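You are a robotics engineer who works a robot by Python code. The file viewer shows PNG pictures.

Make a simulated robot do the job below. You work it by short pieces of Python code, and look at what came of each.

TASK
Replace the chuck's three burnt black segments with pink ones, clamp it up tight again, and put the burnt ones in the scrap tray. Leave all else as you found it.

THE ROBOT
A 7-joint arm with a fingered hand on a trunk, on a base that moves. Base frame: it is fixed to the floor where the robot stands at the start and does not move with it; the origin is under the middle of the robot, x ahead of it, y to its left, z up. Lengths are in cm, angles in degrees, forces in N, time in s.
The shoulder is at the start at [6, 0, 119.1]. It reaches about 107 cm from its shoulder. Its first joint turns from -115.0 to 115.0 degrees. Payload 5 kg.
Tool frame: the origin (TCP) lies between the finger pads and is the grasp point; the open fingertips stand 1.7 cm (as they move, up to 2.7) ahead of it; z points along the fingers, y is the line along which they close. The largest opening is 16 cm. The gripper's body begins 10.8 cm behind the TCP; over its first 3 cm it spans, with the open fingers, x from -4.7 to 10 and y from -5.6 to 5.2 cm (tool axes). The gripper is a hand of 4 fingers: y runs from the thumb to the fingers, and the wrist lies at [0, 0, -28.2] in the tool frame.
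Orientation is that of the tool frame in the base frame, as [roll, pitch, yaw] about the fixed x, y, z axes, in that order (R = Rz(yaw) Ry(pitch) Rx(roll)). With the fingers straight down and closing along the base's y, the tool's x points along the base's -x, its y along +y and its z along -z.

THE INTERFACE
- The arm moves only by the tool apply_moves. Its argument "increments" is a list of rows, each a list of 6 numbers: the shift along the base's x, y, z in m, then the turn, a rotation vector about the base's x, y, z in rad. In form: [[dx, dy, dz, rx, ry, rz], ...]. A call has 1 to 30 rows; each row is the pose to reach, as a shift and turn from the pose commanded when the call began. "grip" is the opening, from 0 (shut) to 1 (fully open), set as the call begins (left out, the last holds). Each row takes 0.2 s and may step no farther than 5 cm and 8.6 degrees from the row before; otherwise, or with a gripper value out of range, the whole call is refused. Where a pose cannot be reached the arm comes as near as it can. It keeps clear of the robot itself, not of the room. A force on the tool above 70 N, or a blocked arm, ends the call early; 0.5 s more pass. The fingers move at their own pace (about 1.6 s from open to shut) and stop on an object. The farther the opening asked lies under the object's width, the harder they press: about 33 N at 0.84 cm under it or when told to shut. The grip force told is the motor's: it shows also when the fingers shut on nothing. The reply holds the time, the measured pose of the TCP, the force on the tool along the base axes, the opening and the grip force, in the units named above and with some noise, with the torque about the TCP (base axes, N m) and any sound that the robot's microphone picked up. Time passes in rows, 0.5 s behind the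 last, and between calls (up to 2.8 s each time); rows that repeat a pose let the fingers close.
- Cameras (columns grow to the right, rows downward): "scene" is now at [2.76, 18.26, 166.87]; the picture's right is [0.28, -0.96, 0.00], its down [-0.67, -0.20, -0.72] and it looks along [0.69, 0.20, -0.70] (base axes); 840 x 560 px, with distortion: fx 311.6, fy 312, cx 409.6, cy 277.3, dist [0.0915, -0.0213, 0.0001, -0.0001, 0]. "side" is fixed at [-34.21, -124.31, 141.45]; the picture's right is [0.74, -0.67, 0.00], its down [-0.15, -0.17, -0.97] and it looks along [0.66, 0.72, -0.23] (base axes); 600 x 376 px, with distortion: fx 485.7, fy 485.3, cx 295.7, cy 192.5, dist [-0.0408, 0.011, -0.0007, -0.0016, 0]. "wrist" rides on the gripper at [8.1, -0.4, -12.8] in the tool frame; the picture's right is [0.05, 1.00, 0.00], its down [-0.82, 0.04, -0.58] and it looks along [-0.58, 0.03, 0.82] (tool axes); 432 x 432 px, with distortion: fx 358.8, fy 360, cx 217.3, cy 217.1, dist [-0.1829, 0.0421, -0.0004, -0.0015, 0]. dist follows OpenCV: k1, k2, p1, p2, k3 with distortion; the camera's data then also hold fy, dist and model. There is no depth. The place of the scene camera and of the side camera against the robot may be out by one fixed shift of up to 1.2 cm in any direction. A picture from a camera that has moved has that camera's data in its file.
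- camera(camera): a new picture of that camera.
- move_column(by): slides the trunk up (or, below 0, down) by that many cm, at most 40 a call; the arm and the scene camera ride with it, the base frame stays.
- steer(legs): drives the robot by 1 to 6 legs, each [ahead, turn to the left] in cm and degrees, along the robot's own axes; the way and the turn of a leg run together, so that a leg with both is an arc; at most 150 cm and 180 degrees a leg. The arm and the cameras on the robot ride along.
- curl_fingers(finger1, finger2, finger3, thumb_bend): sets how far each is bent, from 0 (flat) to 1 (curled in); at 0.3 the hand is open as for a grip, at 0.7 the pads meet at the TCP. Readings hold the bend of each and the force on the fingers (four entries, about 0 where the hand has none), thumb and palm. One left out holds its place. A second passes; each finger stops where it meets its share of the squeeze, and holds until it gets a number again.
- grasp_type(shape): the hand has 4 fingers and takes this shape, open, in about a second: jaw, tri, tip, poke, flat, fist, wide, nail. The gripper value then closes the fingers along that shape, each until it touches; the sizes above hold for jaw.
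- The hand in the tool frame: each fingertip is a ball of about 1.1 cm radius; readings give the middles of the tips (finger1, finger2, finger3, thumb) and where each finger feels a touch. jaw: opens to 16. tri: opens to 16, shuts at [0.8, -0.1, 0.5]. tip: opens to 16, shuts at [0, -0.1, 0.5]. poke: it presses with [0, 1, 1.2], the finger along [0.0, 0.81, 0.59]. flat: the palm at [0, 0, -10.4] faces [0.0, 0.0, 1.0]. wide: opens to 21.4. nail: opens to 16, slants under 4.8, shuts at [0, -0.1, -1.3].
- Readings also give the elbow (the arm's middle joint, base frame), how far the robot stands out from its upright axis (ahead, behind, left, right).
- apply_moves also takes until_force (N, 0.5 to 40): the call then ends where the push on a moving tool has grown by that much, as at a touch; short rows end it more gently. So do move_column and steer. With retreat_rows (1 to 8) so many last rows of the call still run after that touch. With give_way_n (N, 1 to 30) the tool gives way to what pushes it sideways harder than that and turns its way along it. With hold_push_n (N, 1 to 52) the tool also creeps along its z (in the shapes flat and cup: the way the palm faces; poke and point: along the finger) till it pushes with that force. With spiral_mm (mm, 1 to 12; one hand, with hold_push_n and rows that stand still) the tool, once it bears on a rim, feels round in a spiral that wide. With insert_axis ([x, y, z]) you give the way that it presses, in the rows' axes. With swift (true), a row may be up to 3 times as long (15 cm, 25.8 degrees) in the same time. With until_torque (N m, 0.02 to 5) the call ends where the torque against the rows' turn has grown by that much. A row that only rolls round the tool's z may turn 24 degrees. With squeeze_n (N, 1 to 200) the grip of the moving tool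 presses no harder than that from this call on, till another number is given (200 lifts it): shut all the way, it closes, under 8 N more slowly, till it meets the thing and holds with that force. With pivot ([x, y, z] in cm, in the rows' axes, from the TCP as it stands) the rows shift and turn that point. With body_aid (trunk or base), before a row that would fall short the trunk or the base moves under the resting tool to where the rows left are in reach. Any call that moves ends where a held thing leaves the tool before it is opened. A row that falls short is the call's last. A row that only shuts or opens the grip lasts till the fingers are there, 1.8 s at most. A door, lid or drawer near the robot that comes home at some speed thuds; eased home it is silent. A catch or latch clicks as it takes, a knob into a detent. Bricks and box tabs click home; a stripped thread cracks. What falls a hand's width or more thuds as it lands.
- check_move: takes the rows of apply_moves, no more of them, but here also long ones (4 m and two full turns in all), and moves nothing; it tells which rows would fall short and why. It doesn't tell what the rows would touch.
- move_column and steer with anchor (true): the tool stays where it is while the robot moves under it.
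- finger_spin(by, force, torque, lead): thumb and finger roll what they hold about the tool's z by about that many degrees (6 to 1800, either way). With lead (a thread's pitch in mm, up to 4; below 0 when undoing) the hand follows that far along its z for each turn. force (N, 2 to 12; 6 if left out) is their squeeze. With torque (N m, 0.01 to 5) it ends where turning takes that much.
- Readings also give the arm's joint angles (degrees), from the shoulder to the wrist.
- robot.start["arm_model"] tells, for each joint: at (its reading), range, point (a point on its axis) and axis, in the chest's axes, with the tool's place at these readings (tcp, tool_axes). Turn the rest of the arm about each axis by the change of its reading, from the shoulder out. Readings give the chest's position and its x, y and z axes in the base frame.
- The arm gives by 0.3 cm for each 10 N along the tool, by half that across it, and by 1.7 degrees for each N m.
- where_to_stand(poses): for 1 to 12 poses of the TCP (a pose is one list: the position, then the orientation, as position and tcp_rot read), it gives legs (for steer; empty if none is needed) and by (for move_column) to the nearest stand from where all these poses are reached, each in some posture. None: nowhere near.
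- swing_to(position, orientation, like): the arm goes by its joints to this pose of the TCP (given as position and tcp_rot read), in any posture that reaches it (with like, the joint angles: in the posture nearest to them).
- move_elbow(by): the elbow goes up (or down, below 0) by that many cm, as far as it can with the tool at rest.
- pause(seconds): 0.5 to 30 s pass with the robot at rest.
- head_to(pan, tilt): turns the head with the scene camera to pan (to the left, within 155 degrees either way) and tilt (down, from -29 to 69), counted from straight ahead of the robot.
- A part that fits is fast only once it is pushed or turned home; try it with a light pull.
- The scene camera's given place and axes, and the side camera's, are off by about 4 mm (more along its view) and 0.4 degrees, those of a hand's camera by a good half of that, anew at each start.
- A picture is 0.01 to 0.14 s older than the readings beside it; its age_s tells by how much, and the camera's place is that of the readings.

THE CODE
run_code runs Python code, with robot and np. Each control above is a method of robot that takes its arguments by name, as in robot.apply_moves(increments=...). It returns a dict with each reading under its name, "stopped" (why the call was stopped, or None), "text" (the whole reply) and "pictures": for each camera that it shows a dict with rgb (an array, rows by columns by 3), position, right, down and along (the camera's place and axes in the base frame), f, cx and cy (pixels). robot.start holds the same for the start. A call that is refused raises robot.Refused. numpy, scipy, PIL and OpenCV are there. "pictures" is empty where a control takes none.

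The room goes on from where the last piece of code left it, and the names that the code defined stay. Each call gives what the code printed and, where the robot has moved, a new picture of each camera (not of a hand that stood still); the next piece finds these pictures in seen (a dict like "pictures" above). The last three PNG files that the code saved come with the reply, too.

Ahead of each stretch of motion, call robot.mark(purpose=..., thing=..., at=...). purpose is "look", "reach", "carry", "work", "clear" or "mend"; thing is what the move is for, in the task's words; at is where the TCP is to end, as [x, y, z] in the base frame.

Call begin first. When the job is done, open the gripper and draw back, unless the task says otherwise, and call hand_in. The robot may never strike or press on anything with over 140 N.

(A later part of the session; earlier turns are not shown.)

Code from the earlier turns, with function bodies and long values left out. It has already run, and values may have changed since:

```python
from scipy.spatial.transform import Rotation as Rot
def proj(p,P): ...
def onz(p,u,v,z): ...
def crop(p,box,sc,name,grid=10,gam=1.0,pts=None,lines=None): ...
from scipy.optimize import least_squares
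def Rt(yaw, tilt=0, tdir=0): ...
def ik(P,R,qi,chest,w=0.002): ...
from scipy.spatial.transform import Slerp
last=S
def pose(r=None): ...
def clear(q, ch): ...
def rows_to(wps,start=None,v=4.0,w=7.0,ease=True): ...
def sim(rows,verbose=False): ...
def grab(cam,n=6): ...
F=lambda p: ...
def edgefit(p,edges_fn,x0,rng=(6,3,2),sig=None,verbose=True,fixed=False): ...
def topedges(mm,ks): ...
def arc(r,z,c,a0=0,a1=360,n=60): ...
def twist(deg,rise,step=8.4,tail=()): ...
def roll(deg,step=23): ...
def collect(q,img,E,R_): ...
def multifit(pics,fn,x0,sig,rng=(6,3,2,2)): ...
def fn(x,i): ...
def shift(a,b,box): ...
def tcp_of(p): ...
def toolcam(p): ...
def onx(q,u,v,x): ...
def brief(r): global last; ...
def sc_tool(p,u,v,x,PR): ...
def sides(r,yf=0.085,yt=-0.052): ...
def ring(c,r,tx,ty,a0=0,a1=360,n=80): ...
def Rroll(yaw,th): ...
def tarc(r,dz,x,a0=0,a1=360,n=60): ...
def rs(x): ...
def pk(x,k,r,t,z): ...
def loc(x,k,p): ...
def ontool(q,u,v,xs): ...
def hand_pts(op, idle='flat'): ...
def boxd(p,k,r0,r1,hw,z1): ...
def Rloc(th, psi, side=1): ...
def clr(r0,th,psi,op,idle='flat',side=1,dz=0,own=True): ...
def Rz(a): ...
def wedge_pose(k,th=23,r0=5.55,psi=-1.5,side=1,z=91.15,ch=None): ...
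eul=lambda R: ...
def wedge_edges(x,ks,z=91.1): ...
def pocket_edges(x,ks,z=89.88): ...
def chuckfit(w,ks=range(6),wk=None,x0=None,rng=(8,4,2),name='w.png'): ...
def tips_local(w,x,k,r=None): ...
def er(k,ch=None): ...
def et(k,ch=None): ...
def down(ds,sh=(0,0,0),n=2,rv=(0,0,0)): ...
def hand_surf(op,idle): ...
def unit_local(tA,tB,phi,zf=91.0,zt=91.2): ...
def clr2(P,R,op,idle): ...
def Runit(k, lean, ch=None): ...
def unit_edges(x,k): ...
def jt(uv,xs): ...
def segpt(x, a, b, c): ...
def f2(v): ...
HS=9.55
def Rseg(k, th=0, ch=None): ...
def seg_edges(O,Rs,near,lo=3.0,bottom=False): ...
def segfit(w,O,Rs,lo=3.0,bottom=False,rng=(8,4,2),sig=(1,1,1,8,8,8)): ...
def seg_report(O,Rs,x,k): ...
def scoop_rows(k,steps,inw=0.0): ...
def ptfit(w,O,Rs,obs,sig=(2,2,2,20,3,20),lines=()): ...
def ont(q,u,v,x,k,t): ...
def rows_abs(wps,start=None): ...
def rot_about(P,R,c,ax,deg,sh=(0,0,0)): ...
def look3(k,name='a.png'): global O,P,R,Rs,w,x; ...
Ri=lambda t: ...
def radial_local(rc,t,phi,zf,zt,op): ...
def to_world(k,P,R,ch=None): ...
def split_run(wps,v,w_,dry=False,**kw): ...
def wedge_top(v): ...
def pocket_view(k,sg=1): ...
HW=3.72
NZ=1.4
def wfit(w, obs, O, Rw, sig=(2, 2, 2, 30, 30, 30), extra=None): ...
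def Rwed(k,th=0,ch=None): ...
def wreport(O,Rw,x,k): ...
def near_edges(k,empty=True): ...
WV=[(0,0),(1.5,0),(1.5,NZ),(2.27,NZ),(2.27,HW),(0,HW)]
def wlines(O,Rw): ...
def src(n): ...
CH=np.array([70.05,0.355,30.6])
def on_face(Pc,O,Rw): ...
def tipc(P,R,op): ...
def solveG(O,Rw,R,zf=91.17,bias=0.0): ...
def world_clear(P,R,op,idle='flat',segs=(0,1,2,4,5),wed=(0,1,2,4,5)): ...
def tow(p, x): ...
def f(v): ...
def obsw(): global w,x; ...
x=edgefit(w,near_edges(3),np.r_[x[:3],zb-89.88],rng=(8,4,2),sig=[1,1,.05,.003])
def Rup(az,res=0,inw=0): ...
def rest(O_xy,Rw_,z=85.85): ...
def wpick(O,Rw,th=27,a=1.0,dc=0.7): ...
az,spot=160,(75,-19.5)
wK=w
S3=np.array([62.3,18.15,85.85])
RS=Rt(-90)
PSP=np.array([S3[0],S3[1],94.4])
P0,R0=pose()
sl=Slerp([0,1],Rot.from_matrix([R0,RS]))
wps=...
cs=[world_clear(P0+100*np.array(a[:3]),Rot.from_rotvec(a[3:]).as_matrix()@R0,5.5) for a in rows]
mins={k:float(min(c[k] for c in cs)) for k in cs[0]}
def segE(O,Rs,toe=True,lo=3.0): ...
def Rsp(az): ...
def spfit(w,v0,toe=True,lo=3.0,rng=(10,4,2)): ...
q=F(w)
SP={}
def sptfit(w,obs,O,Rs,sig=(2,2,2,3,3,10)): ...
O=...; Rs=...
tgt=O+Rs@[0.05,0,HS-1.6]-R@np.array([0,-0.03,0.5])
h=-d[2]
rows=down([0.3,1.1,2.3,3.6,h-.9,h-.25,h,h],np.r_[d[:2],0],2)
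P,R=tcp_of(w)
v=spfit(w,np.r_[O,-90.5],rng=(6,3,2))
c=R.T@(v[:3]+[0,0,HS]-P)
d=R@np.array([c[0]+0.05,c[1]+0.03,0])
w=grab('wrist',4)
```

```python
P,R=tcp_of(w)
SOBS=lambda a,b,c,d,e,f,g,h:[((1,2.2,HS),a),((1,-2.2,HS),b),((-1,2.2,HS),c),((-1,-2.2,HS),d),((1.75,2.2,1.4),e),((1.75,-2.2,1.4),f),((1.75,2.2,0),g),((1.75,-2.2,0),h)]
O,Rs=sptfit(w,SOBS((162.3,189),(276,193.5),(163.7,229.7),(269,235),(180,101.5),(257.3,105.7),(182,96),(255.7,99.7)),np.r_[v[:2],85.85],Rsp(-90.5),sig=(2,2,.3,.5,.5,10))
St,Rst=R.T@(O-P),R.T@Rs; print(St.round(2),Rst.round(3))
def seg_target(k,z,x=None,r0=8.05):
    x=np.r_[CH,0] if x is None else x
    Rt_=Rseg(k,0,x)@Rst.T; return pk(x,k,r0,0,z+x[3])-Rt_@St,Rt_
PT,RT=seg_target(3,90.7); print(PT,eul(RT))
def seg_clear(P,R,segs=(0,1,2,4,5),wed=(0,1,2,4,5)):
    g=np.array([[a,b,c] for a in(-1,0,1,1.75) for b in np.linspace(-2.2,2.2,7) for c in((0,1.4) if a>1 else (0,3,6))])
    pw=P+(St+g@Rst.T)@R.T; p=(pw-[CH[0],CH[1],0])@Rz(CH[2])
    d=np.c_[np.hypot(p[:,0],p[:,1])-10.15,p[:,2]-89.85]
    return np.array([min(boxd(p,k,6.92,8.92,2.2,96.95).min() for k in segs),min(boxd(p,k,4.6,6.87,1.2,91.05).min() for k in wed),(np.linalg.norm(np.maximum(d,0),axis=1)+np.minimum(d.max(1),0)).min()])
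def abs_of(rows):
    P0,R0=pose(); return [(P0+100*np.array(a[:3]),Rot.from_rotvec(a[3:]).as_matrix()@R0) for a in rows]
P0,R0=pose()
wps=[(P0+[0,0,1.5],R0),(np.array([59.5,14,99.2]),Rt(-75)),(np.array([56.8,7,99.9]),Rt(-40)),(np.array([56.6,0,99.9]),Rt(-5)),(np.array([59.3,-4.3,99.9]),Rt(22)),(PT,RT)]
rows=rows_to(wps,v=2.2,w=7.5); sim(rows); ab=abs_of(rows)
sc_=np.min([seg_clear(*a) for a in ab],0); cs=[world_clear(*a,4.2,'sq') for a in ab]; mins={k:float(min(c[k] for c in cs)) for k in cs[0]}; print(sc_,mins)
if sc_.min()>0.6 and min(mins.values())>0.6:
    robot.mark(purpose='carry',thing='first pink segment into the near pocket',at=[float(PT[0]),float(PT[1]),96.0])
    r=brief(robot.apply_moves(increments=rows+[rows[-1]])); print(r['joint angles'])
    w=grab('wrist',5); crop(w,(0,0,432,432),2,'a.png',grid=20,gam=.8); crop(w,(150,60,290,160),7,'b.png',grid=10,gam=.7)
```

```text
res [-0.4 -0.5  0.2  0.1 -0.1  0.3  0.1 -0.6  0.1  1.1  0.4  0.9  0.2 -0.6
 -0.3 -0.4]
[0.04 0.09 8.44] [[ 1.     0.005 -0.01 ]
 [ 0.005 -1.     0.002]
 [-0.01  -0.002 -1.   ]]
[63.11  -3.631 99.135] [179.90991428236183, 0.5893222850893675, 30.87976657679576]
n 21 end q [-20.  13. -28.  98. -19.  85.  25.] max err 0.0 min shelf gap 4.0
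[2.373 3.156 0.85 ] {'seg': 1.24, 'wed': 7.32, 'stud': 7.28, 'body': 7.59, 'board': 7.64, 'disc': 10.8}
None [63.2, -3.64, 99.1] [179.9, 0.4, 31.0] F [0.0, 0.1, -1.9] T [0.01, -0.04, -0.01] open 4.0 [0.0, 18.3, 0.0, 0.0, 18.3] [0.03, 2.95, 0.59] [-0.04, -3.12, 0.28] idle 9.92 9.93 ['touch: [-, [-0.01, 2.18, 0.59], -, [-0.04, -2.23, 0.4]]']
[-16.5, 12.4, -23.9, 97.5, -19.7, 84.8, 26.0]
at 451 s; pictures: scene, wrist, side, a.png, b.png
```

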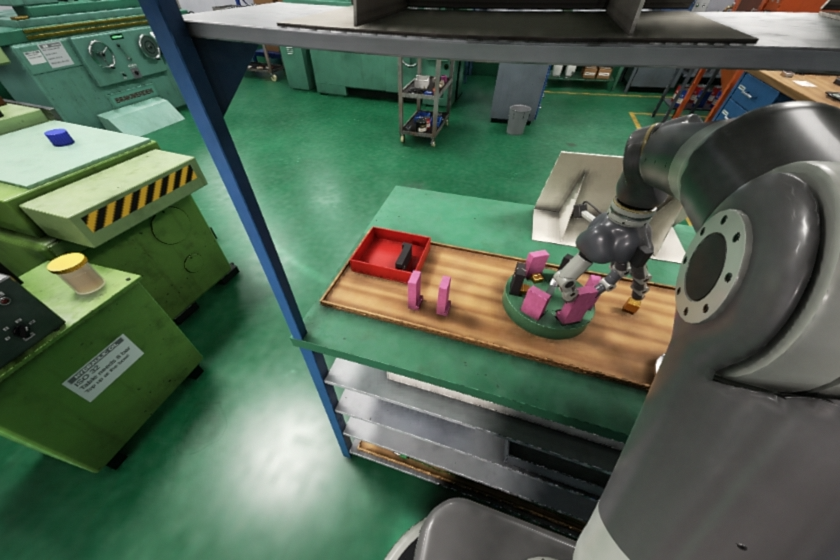

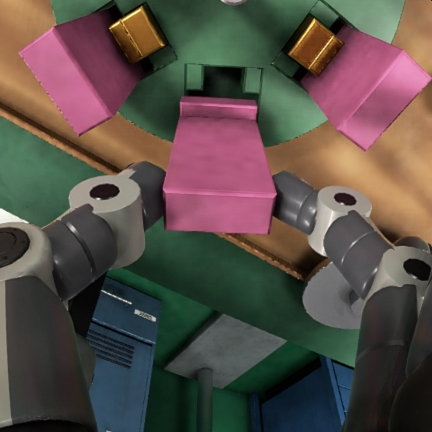

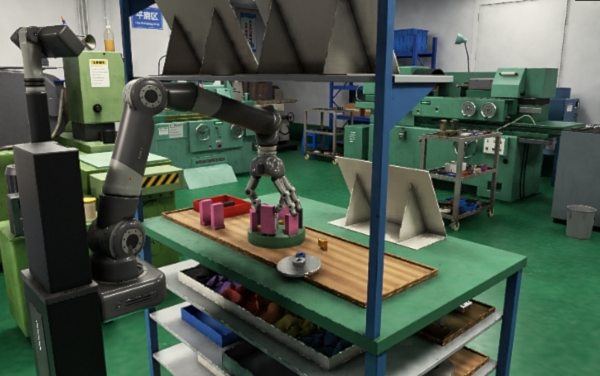

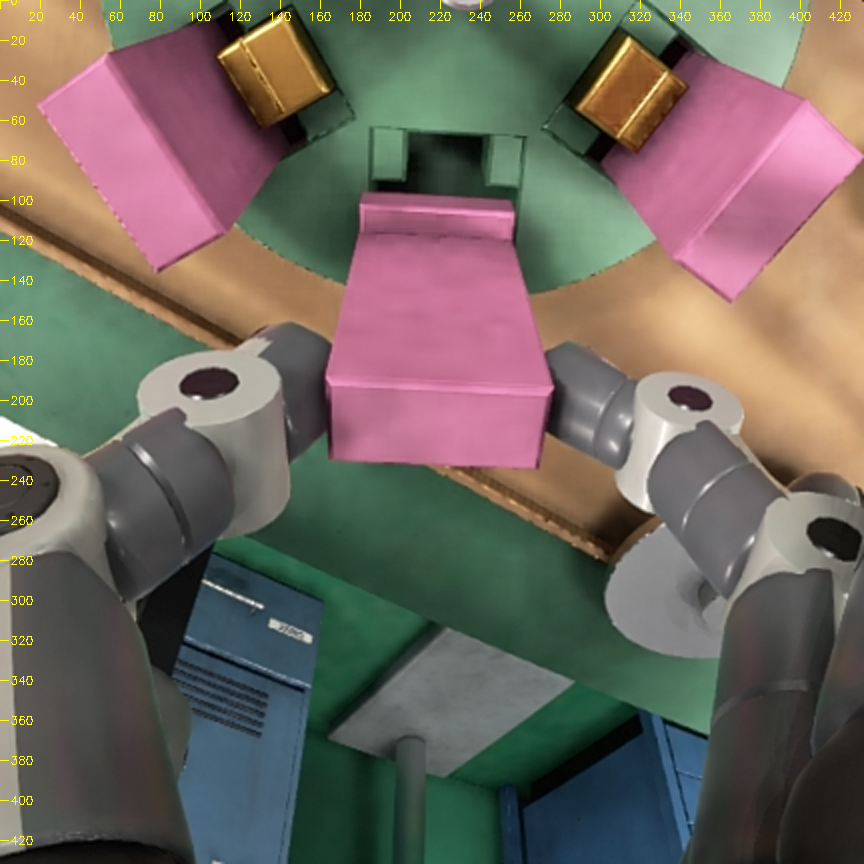

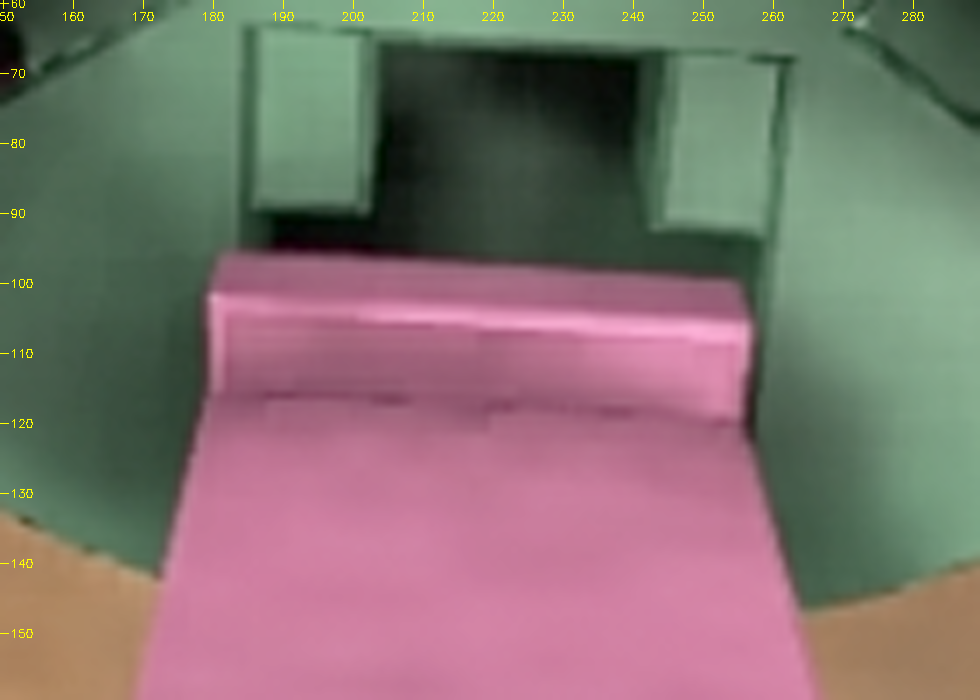

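```python
def ins_edges(k):
    def fn(x):
        z=89.88+x[3]; ks=[(k-1)%6,(k+1)%6]; a=x[2]+60*k
        return wedge_edges(x,ks,91.1+x[3])+pocket_edges(x,ks+[k],z)+[arc(10.15,z,x,a-35,a-17,10),arc(10.15,z,x,a+17,a+35,10),(pk(x,k,4.55,-1.3,z),pk(x,k,4.55,1.3,z))]
    return fn
def ins_obs(k,name='a.png'):
    global x
    x=edgefit(w,ins_edges(k),np.r_[CH,-.08],rng=(10,5,2),sig=[1,1,1,.1]); P,R=tcp_of(w)
    O,Rs=P+R@St,R@Rst; seg_report(O,Rs,x,k); q=F(w)
    crop(w,(90,0,350,180),4,name,grid=20,gam=.7,lines=[proj(q,np.array(e)) for e in ins_edges(k)(x)+segE(O,Rs)])
    return P,R
P,R=ins_obs(3)
q=F(w)
for nm,uv in [('slot L',(203.5,90)),('slot R',(241.5,92.5)),('pocket L',(187,90)),('pocket R',(258,93.3)),('seam L',(185,63)),('seam R',(262.5,68))]: print(nm,loc(x,3,onz(q,*uv,89.8+x[3])))
```

```text
edgefit [70.125  0.161 30.322  0.094] n 188 / 234 med 0.47
toe-bottom edge [ 6.27 -0.25 90.61] tilt out 0.1 side -0.0 yaw 0.4
slot L [ 6.12 -1.21 89.89]
slot R [ 6.12  1.14 89.89]
pocket L [ 6.17 -2.22 89.89]
pocket R [ 6.1   2.17 89.89]
seam L [ 4.53 -2.38 89.89]
seam R [ 4.53  2.27 89.89]
at 451 s; pictures: a.png
```

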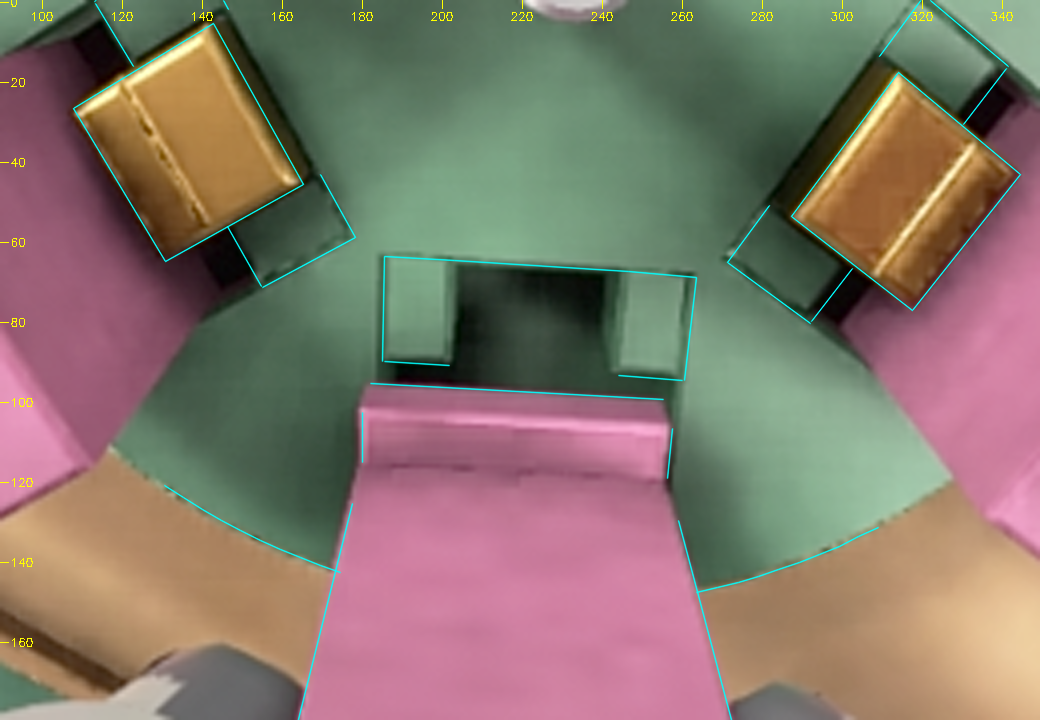

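```python
r=brief(robot.apply_moves(increments=down([0.1,0.3,0.5,0.7,0.9,1.15,1.5,1.95,2.4,2.8,3.05,3.25,3.45,3.65],0.21*et(3),1),until_force=6))
w=grab('wrist',4); P,R=ins_obs(3)
```

```text
stopped in row 14: the force on the tool changed by as much as was asked; the commanded pose now lies on the row's line, as far along as the tool got [63.3, -3.85, 95.87] [179.9, 0.4, 30.9] F [0.0, 0.6, 0.2] T [-0.01, 0.01, 0.0] open 4.0 [0.0, 18.2, 0.1, 0.0, 18.1] [0.02, 2.9, 0.63] [0.06, -3.2, 0.42] idle 9.5 9.93 ['touch: [-, [0.0, 2.23, 0.63], -, [0.07, -2.25, 0.38]]']
edgefit [69.999  0.234 30.76   0.019] n 197 / 234 med 0.75
toe-bottom edge [ 6.22  0.05 87.52] tilt out 0.1 side 0.1 yaw -0.1
at 454 s; pictures: scene, wrist, side, a.png
```

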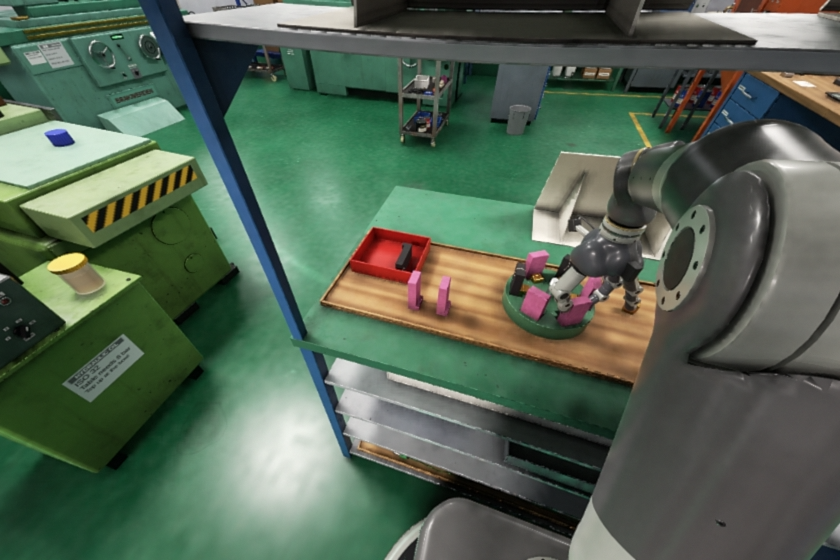

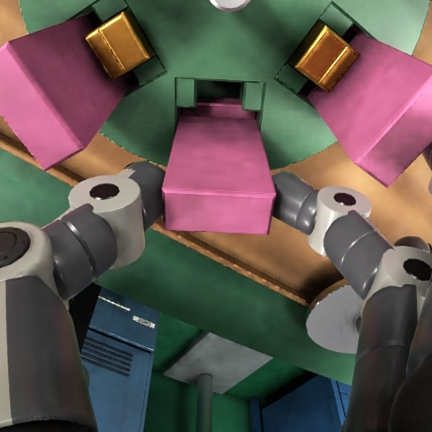

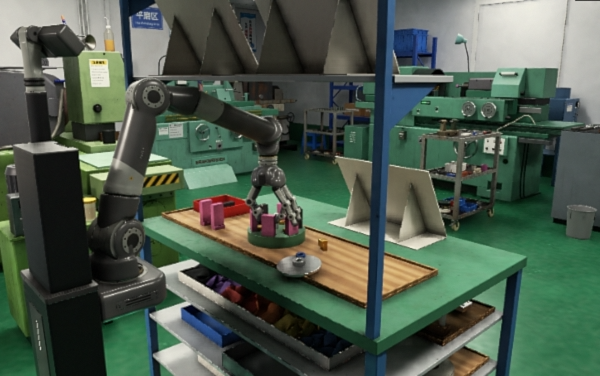

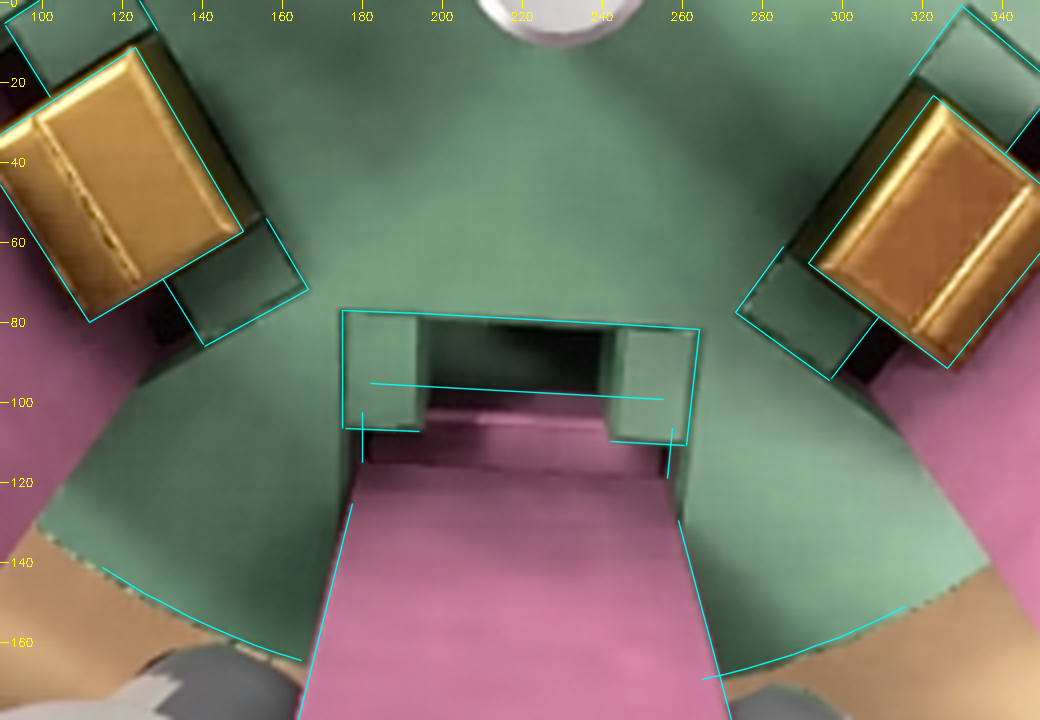

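```python
CH=np.array([70.05,0.3,30.55])
def clr3(r0,th,psi,op,idle,z):
    H=hand_surf(op,idle); R=Rloc(th,psi,1); P=np.array([r0,0,z])-R@np.array([0,-0.09,0.5]); p=H[:,:3]@R.T+P
    nb=np.min([boxd(p,k,6.92,8.92,2.2,96.95) for k in range(1,6)],0)-H[:,3]; ow=boxd(p,0,6.95,8.95,2.2,96.95)-H[:,3]
    return [round(float(v),2) for v in (nb[H[:,4]==0].min(),nb[H[:,4]==1].min(),ow[H[:,4]==0].min(),ow[H[:,4]==1].min(),nb[H[:,4]>1].min())]
print('nb finger, nb thumb, own finger, own thumb, idle')
for th in (20,24,27,30,34):
    for r0 in (5.3,5.45,5.6):
        print(th,r0,'shut',clr3(r0,th,0,2.1,'sq',91.7),'high',clr3(r0,th,0,2.1,'sq',93.4)[:2],'open',clr3(r0,th,0,3.0,'flat',91.7))
O,Rw=wfit(wK,[((0,1.2,HW),(189,118.7)),((2.27,1.2,HW),(242,117.7)),((0,1.2,0),(183,40)),((1.5,1.2,0),(216.5,39.5)),((1.5,1.2,NZ),(219.3,68.5)),((2.27,1.2,NZ),(237.5,68.7)),((0,-1.2,HW),(187.7,137)),((2.27,-1.2,HW),(232.5,136.5))],np.r_[spot,85.85],Rup(az),sig=(2,2,.1,.1,.1,10))
OK3,azK3=O,np.degrees(np.arctan2(Rw[1,0],Rw[0,0])); print(OK3,azK3)
```

```text
nb finger, nb thumb, own finger, own thumb, idle
20 5.3 shut [-0.22, -0.56, 0.49, -0.22, -0.38] high [-0.18, 0.04] open [-0.37, -0.47, 0.65, 0.09, 0.84]
20 5.45 shut [-0.18, -0.5, 0.35, -0.22, -0.38] high [-0.18, 0.17] open [-0.44, -0.39, 0.51, 0.09, 0.9]
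20 5.6 shut [-0.26, -0.37, 0.22, -0.22, -0.35] high [-0.26, 0.3] open [-0.43, -0.32, 0.37, 0.08, 0.97]
24 5.3 shut [-0.18, -0.34, 0.46, -0.22, -0.38] high [-0.18, 0.26] open [-0.44, -0.3, 0.63, 0.09, 1.05]
24 5.45 shut [-0.26, -0.21, 0.32, -0.22, -0.37] high [-0.26, 0.35] open [-0.43, -0.22, 0.5, 0.09, 1.12]
24 5.6 shut [-0.15, -0.08, 0.19, -0.24, -0.32] high [-0.15, 0.4] open [-0.38, -0.14, 0.37, 0.02, 1.18]
27 5.3 shut [-0.24, -0.13, 0.44, -0.22, -0.38] high [-0.24, 0.35] open [-0.46, -0.17, 0.63, 0.09, 1.2]
27 5.45 shut [-0.18, 0.0, 0.3, -0.22, -0.35] high [-0.18, 0.39] open [-0.36, -0.05, 0.49, 0.08, 1.27]
27 5.6 shut [-0.17, 0.13, 0.17, -0.29, -0.29] high [-0.17, 0.47] open [-0.32, 0.1, 0.36, -0.02, 1.33]
30 5.3 shut [-0.21, 0.08, 0.42, -0.22, -0.37] high [-0.21, 0.39] open [-0.36, 0.05, 0.62, 0.09, 1.35]
30 5.45 shut [-0.15, 0.21, 0.28, -0.25, -0.33] high [-0.15, 0.46] open [-0.37, 0.2, 0.48, 0.04, 1.42]
30 5.6 shut [-0.09, 0.35, 0.15, -0.34, -0.26] high [-0.09, 0.54] open [-0.24, 0.26, 0.35, -0.05, 1.48]
34 5.3 shut [-0.13, 0.37, 0.38, -0.22, -0.34] high [-0.13, 0.48] open [-0.39, 0.21, 0.59, 0.07, 1.53]
34 5.45 shut [-0.11, 0.51, 0.26, -0.31, -0.28] high [-0.11, 0.54] open [-0.26, 0.26, 0.47, -0.01, 1.6]
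34 5.6 shut [0.02, 0.6, 0.12, -0.4, -0.2] high [0.02, 0.6] open [-0.13, 0.35, 0.34, -0.1, 1.66]
res [ 0.2  0.6  0.4 -0.3  0.2  0.5  0.3  0.6  0.3 -0.4 -0.6 -0.7 -1.1  0.5
  0.3 -1.1]
[ 75.09  -19.088  85.881] 161.91692393163743
at 454 s; pictures: none, as the robot has not moved
```

```python
def Rloc2(th,ro,psi):
    return Rot.from_euler('z',psi,degrees=True).as_matrix()@Rot.from_euler('x',ro,degrees=True).as_matrix()@Rloc(th,0,1)
HS_={k:hand_surf(*k) for k in((1.8,'sq'),(2.9,'flat'),(1.8,'flat'))}
def clr4(r0,th,ro,psi,key,z):
    H=HS_[key]; R=Rloc2(th,ro,psi); P=np.array([r0,0,z])-R@np.array([0,-0.09,0.5]); p=H[:,:3]@R.T+P
    nb=np.min([boxd(p,k,6.92,8.92,2.2,96.95) for k in (1,5)],0)-H[:,3]; ow=boxd(p,0,6.95,8.95,2.2,96.95)-H[:,3]
    return np.array([nb[H[:,4]==0].min(),nb[H[:,4]==1].min(),ow[H[:,4]==0].min(),ow[H[:,4]==1].min(),nb[H[:,4]>1].min()])
res=[]
for th in (24,28,32,36,40):
  for ro in (-6,-3,0,3,6):
    for psi in (-12,-9,-6,-3,0,3,6):
      for r0 in (5.2,5.4,5.6):
        c=np.min([clr4(r0,th,ro,psi,(1.8,'sq'),z) for z in (91.8,93.3)],0); o=clr4(r0,th,ro,psi,(2.9,'flat'),91.8)
        res.append((min(c.min(),o.min()+.1),th,ro,psi,r0,c.round(2),o.round(2)))
res.sort(key=lambda a:-a[0])
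for th in (24,28,32,36,40):
    for a in [a for a in res if a[1]==th][:3]: print(round(a[0],2),*a[1:])
```

```text
-0.22 24 -3 -6 5.6 [ 0.2  -0.2  -0.13 -0.22  0.43] [ 0.05 -0.24  0.08  0.15  1.65]
-0.22 24 -6 -6 5.2 [-0.17 -0.14  0.24 -0.19  0.25] [-0.32 -0.25  0.42  0.05  1.5 ]
-0.23 24 -6 -9 5.4 [ 0.24 -0.23 -0.08 -0.23  0.67] [ 0.1  -0.33  0.11  0.14  1.75]
-0.18 28 6 -3 5.6 [ 0.23 -0.01 -0.07 -0.18 -0.1 ] [ 0.06 -0.09  0.18  0.14  1.7 ]
-0.19 28 -6 -9 5.4 [ 0.34 -0.16 -0.11 -0.19  0.73] [ 0.2  -0.1   0.09  0.17  1.9 ]
-0.19 28 -6 -9 5.2 [ 0.18 -0.19  0.04 -0.14  0.63] [ 0.03 -0.27  0.26  0.17  1.81]
-0.14 32 3 -3 5.4 [ 0.11 -0.07  0.08 -0.14 -0.06] [-0.06  0.02  0.34  0.19  1.73]
-0.16 32 -6 -9 5.2 [ 0.27 -0.09  0.   -0.16  0.68] [ 0.13 -0.16  0.24  0.2   1.94]
-0.16 32 -6 -9 5.4 [ 0.43 -0.02 -0.15 -0.16  0.78] [ 0.3  -0.01  0.08  0.2   2.04]
-0.1 36 3 -6 5.4 [ 0.45 -0.02 -0.1  -0.07  0.31] [ 0.25 -0.05  0.18  0.28  2.  ]
-0.12 36 6 -6 5.4 [ 0.5   0.04 -0.12 -0.02  0.19] [ 0.29 -0.12  0.16  0.31  2.03]
-0.12 36 3 -6 5.2 [ 0.28 -0.12  0.07 -0.02  0.21] [ 0.07 -0.09  0.33  0.34  1.92]
-0.02 40 3 -6 5.2 [ 0.39  0.05  0.03 -0.02  0.26] [ 0.17 -0.08  0.31  0.34  2.01]
-0.05 40 6 -6 5.2 [ 0.44  0.12 -0.01  0.03  0.13] [ 0.22 -0.15  0.28  0.39  2.04]
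-0.08 40 0 -6 5.2 [ 0.34  0.03  0.05 -0.08  0.36] [0.14 0.04 0.32 0.29 2.02]
at 454 s; pictures: none, as the robot has not moved
```

```python
WG=(38,2,-6)
def wpick2(O,Rw,g=WG,a=0.75,dc=0.55):
    R=Rw@Rloc2(*g); return O+Rw@[a,0,HW-dc]-R@np.array([0,-0.09,0.5]),R
Pq,Rq=wpick2(np.r_[OK3[:2],85.85],Rup(azK3)); print(Pq,eul(Rq),world_clear(Pq,Rq,3.6,segs=range(6)),world_clear(Pq,Rq,1.8,'sq',segs=range(6)))
qn=np.array(last['joint angles'],float); chest=np.array(last['chest position'])
for k in (3,5,1):
    Pi,Ri=wpick2(pk(np.r_[CH,0],k,4.62,0,88.6),Rwed(k)); 
    for q7 in (qn[6],-100,150):
        qi=qn.copy(); qi[6]=q7; q,e=ik(Pi,Ri,qi,chest); print(k,np.round(eul(Ri)),q.round(0),round(e,2),round(clear(q,chest),1))
P0,R0=pose(); sl=Slerp([0,1],Rot.from_matrix([R0,Rq]))
wps=[(P0+[0,0,3.6],R0),(np.array([66,-9,100.6]),sl(.3).as_matrix()),(np.array([72.5,-17.5,98.5]),sl(.8).as_matrix()),(Pq+[0,-.2,6],Rq),(Pq+[0,0,2.6],Rq)]
rows=[[0]*6]*3+rows_to(wps,v=2.3,w=6.5); sim(rows); ab=abs_of(rows)
cs=[world_clear(*a,5.4,segs=range(6)) for a in ab[6:]]; mins={k:float(min(c[k] for c in cs)) for k in cs[0]}; print(mins,[float(c['seg']) for c in cs])
print(robot.check_move(increments=rows)['text'])
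```

```text
[ 74.065 -18.799  89.417] [177.4625923683223, -37.97273582293605, -22.521209105809657] {'seg': np.float64(1.26), 'wed': np.float64(4.09), 'stud': np.float64(9.65), 'body': np.float64(2.41), 'board': np.float64(1.92), 'disc': np.float64(1.56)} {'seg': np.float64(1.62), 'wed': np.float64(4.34), 'stud': np.float64(10.0), 'body': np.float64(2.46), 'board': np.float64(0.56), 'disc': np.float64(2.22)}
3 [177. -38.  26.] [-13.   2. -28. 131.  49.  31.  -5.] 0.0 12.9
3 [177. -38.  26.] [-17.   2. -32. 131.  49.  32.  -6.] 0.0 12.9
3 [177. -38.  26.] [-10.   2. -25. 131.  49.  31.  -5.] 0.01 12.9
5 [177. -38. 146.] [  16.   65.   24.   30.  -73.  164. -129.] 0.45 22.7
5 [177. -38. 146.] [  16.   65.   24.   30.  -73.  164. -129.] 0.45 22.7
5 [177. -38. 146.] [-25.  69. -83.  72.  -8. 164. 172.] 11.59 22.3
1 [177. -38. -94.] [-61.  61. -75.  79. -10.  98. 148.] 0.0 19.3
1 [177. -38. -94.] [   2.   41.   36.   80.  -89.  116. -172.] 0.45 8.9
1 [177. -38. -94.] [-44.  41. -36.  79. -41.  96. 172.] 0.0 10.9
n 19 end q [-19.  17. -37. 115.   6.  16.  87.] max err 0.0 min shelf gap 3.7
{'seg': 0.78, 'wed': 5.41, 'stud': 6.56, 'body': 4.41, 'board': 4.49, 'disc': 2.85} [1.22, 1.48, 1.67, 1.46, 0.83, 0.93, 2.01, 2.96, 3.23, 2.32, 1.46, 0.82, 0.78]
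every row is in reach
fingertips at the last pose, as now bent (base frame): [[72.7, -28.5, 93.7], [73.3, -21.6, 91.6], [68.0, -27.2, 90.2], [75.6, -16.0, 91.5]]
at 454 s; pictures: scene, wrist, side
```

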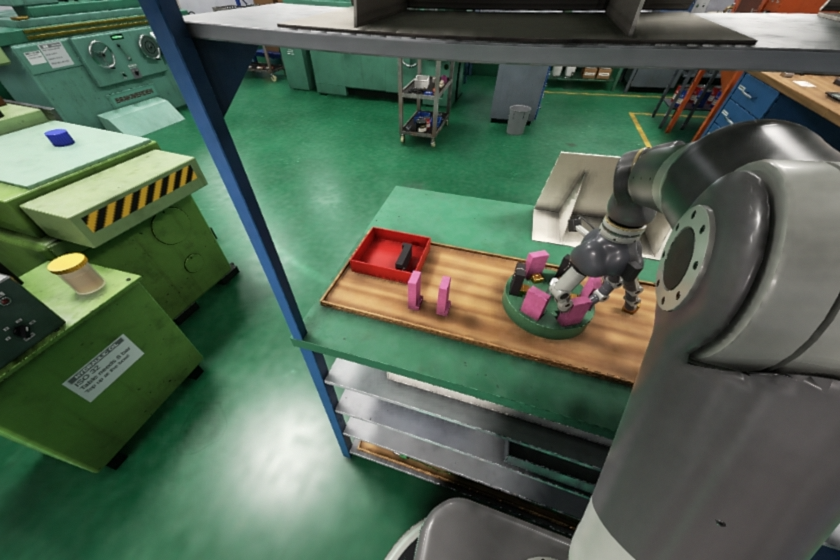

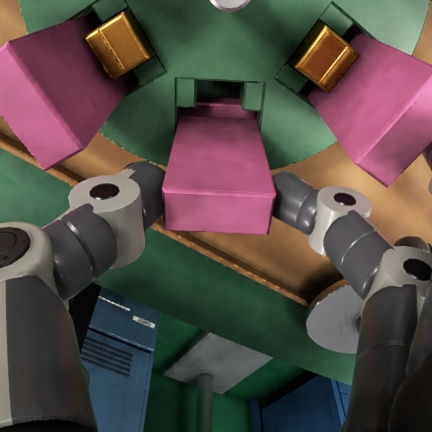

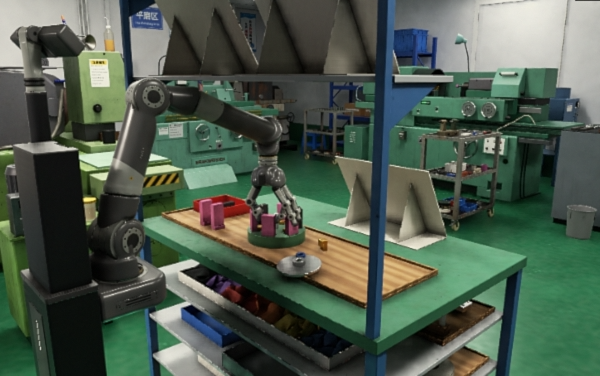

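```python
P0,R0=pose()
robot.mark(purpose='clear',thing='first pink segment, seated',at=[float(P0[0]),float(P0[1]),99.5])
r=brief(robot.apply_moves(increments=down([0,0,0,-0.3,-1.2,-2.6,-3.7]),grip=0.33))
robot.mark(purpose='reach',thing='brass wedge standing on the board',at=[float(a) for a in Pq])
P0,R0=pose(); sl=Slerp([0,1],Rot.from_matrix([R0,Rq]))
wps=[(np.array([66,-9,101.0]),sl(.3).as_matrix()),(np.array([72.5,-17.5,99]),sl(.8).as_matrix()),(Pq+[0,-.3,6],Rq),(Pq+[0,0,2.4],Rq)]
rows=rows_to(wps,v=2.3,w=6.5); ab=abs_of(rows)
cs=[world_clear(*a,3.6,segs=range(6)) for a in ab]; mins={k:float(min(c[k] for c in cs)) for k in cs[0]}; print(mins)
r=brief(robot.apply_moves(increments=rows+[rows[-1]],grip=0.225)); print(r['joint angles'])
w=grab('wrist',5); q=F(w)
crop(w,(140,100,300,260),6,'b.png',grid=10,gam=.7,lines=[proj(q,np.array(l)) for l in wlines(np.r_[OK3[:2],85.85],Rup(azK3))])
```

```text
None [63.34, -3.9, 99.46] [179.9, 0.4, 30.9] F [-0.2, 0.9, -0.2] T [0.02, 0.02, -0.01] open 5.36 [0.0, 0.0, 0.1, 0.0, 0.1] [-0.03, 3.69, 0.61] [0.02, -3.89, 0.42] idle 12.1 12.17 []
{'seg': 1.02, 'wed': 5.48, 'stud': 6.86, 'body': 4.5, 'board': 4.32, 'disc': 2.73}
None [74.15, -18.78, 91.84] [177.5, -37.8, -22.1] F [0.1, -0.8, 0.3] T [0.04, -0.01, 0.03] open 3.51 [0.0, 0.1, 0.0, 0.1, 0.1] [0.01, 2.79, 0.6] [0.01, -3.05, 0.41] idle 11.96 12.5 []
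[-17.0, 17.1, -35.1, 114.6, 4.4, 16.2, 87.8]
at 460 s; pictures: scene, wrist, side, b.png
```

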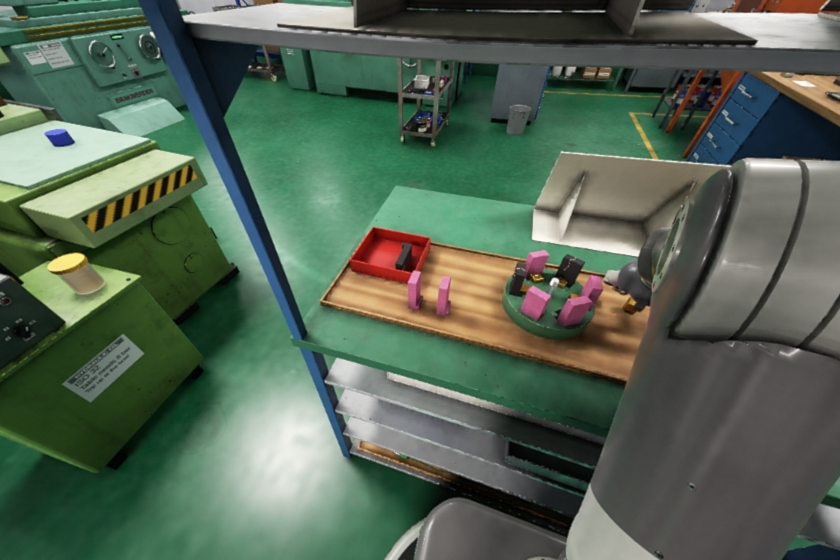

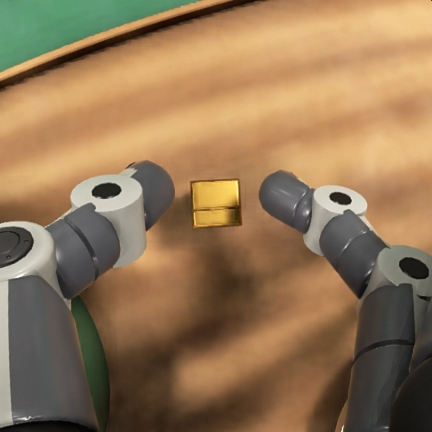

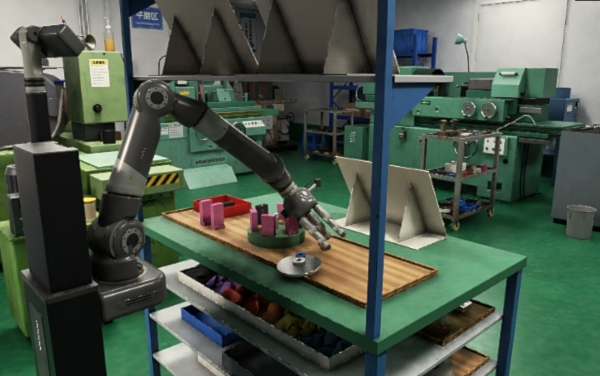

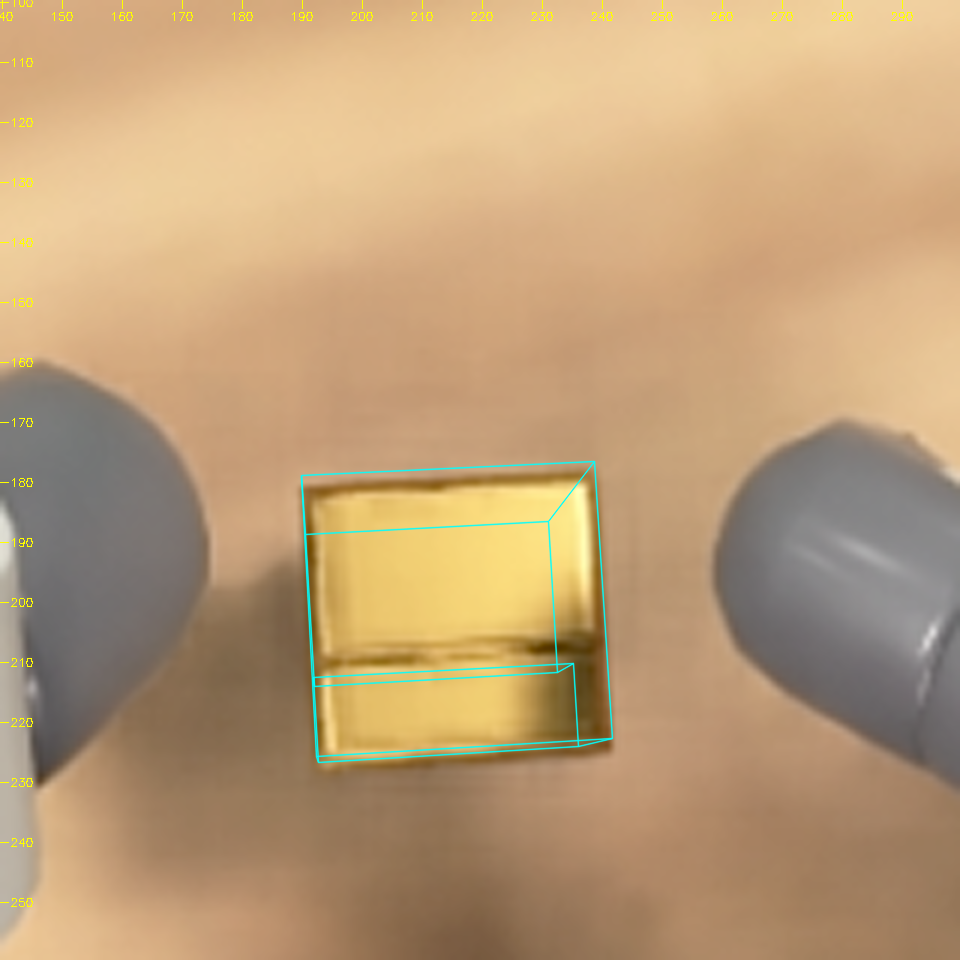

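```python
WTOP=lambda a,b,c,d:[((0,-1.2,HW),a),((0,1.2,HW),b),((2.27,-1.2,HW),c),((2.27,1.2,HW),d)]
O,Rw=wfit(w,WTOP((189.8,180.5),(239,178.3),(192.5,228),(242,225)),np.r_[OK3[:2],85.85],Rup(azK3),sig=(2,2,.15,.1,.1,10)); print(O,np.degrees(np.arctan2(Rw[1,0],Rw[0,0])))
P,R=tcp_of(w); Pq,Rq=wpick2(O,Rw,dc=0.57); d=Pq-P; rv=Rot.from_matrix(Rq@R.T).as_rotvec(); h=-d[2]; print(d.round(2),np.degrees(rv).round(1))
r=brief(robot.apply_moves(increments=down([0.3,1.0,1.8,h-.1,h],np.r_[d[:2],0],2,rv)))
r=brief(robot.apply_moves(increments=down([0]*7),grip=0.0,squeeze_n=8)); print(r['fingertips'])
w=grab('wrist',5); q=F(w)
crop(w,(140,100,300,260),6,'b.png',grid=10,gam=.7,lines=[proj(q,np.array(l)) for l in wlines(O,Rw)])
crop(grab('side',8),(295,205,355,265),12,'c.png',grid=10,gam=.8)
```

```text
res [ 0.1  0.4 -0.1  0.1  0.  -0.3 -0.1 -0.2]
[ 74.985 -19.062  85.893] 161.84630923520854
[-0.08 -0.18 -2.42] [-0.1 -0.2 -0.4]
None [73.98, -19.08, 89.39] [177.1, -38.2, -22.4] F [-0.5, 0.0, 0.0] T [-0.03, 0.0, -0.01] open 3.51 [0.1, 0.1, 0.1, 0.0, 0.0] [0.01, 2.79, 0.6] [0.01, -3.05, 0.41] idle 11.96 12.5 []
None [74.0, -19.06, 89.4] [177.1, -38.2, -22.4] F [0.17, 0.06, -0.04] T [-0.06, 0.02, -0.02] open 1.91 [0.0, 7.1, 0.0, 0.0, 7.4] [-0.03, 1.91, 0.62] [0.03, -2.33, 0.43] idle 9.88 9.42 ['touch: [-, [0.03, 1.1, 0.56], -, [-0.04, -1.35, 0.56]]']
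[[3.02, 9.88, 0.38], [-0.03, 1.91, 0.62], [-3.02, 9.42, 0.51], [0.03, -2.33, 0.43]]
at 464 s; pictures: scene, wrist, side, b.png, c.png
```

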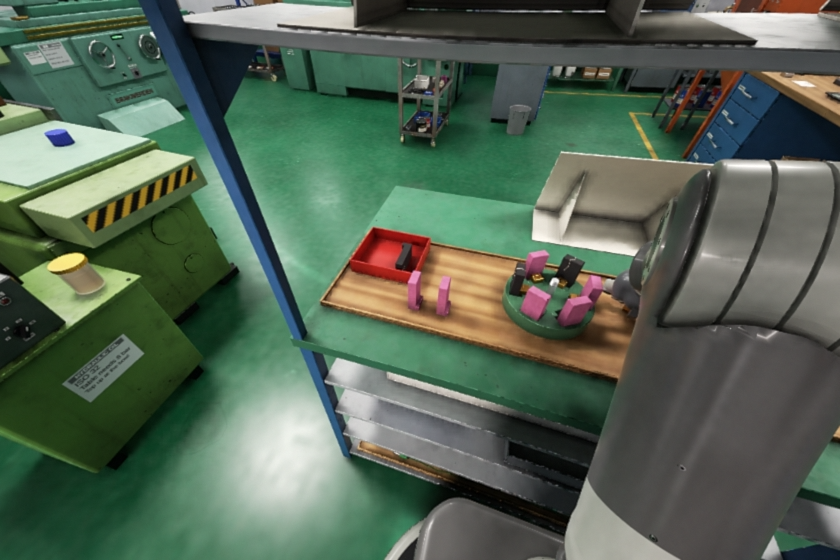

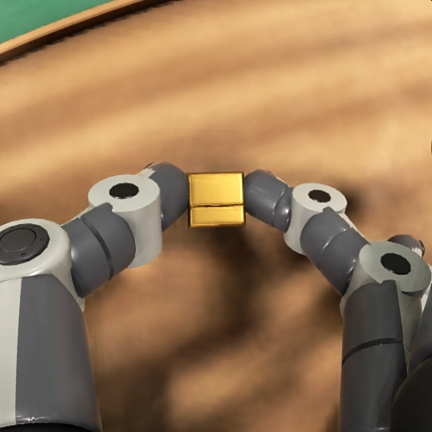

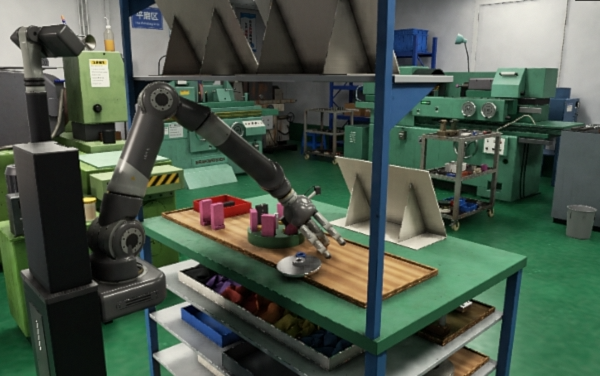

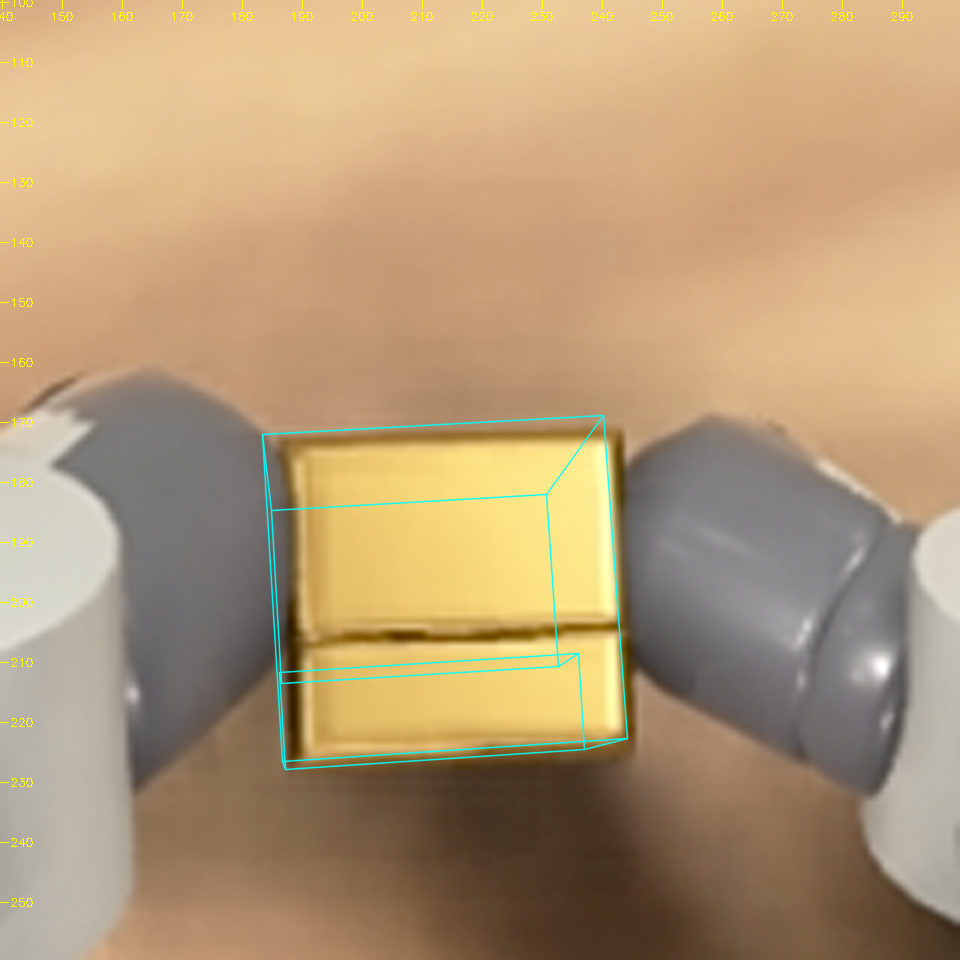

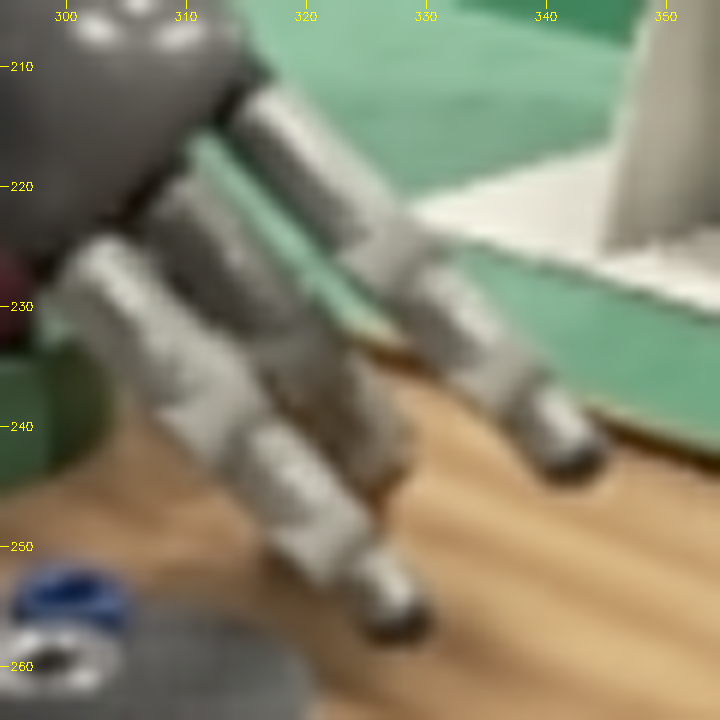

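```python
P,R=tcp_of(w)
O,Rw=wfit(w,WTOP((186.8,172.3),(243.7,170.8),(187.7,228),(245.7,225.3)),O,Rw,sig=(2,2,.1,.5,.5,10))
Wt,Rwt=R.T@(O-P),R.T@Rw; print([on_face(P+R@np.array(last['fingertips'][i]),O,Rw) for i in (1,3)],np.degrees(np.arctan2(Rw[1,0],Rw[0,0])))
def wed_target(k,r0,z,x=None,t=0):
    x=np.r_[CH,0] if x is None else x
    R_=Rwed(k,0,x)@Rwt.T; return pk(x,k,r0,t,z+x[3])-R_@Wt,R_
PI,RI=wed_target(3,4.45,90.6); print(PI,eul(RI))
P0,R0=pose(); sl=Slerp([0,1],Rot.from_matrix([R0,RI]))
up=wed_target(3,4.0,97.9)[0]
wps=[(P0+[0,-.4,3],R0),(np.array([73.5,-18.3,99.5]),sl(.1).as_matrix()),(np.array([71,-12,102]),sl(.45).as_matrix()),(up+[1,-2.5,.5],sl(.92).as_matrix()),(up,RI),(wed_target(3,4.1,94.5)[0],RI),(PI,RI)]
rows=rows_to(wps,v=1.8,w=6); sim(rows); ab=abs_of(rows)
cs=[world_clear(*a,1.9,'sq',segs=range(6)) for a in ab]; print([float(c['seg']) for c in cs],{k:float(min(c[k] for c in cs)) for k in cs[0]})
def wed_clear(P,R):
    g=np.array([[a,b,c] for a,c in WV for b in(-1.2,0,1.2)]); p=(P+(Wt+g@Rwt.T)@R.T-[CH[0],CH[1],0])@Rz(CH[2])
    return round(float(min(boxd(p,k,6.92,8.92,2.2,96.95).min() for k in range(6))),2)
print([wed_clear(*a) for a in ab]); print(robot.check_move(increments=rows)['text'])
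```

```text
res [-0.4  0.3 -0.1  0.5  0.4 -0.7  0.1  0. ]
[array([0.78, 1.95, 3.04]), array([ 0.54, -2.29,  3.05])] 160.05058613839225
[65.356 -2.466 94.069] [176.92248289709477, -38.05361106162641, 28.230132423848133]
n 22 end q [-20.   0. -35. 129.  43.  34.  -2.] max err 0.0 min shelf gap 7.3
[1.9, 2.08, 2.11, 2.15, 2.96, 4.23, 5.13, 4.57, 4.1, 3.58, 3.47, 3.39, 3.37, 3.48, 3.45, 3.4, 2.88, 1.95, 0.81, -0.01, -0.04, -0.01] {'seg': -0.04, 'wed': 2.11, 'stud': 3.32, 'body': 2.2, 'board': 1.2, 'disc': 2.38}
[9.03, 9.2, 9.23, 8.95, 8.67, 8.4, 7.74, 6.35, 4.85, 3.49, 2.31, 1.55, 1.52, 1.49, 1.55, 1.72, 1.7, 0.81, 0.53, 0.37, 0.26, 0.2]
every row is in reach
fingertips at the last pose, as now bent (base frame): [[72.0, -10.1, 96.1], [66.5, -3.9, 93.7], [67.7, -11.9, 92.2], [64.6, -0.2, 93.7]]
at 464 s; pictures: scene, wrist, side
```

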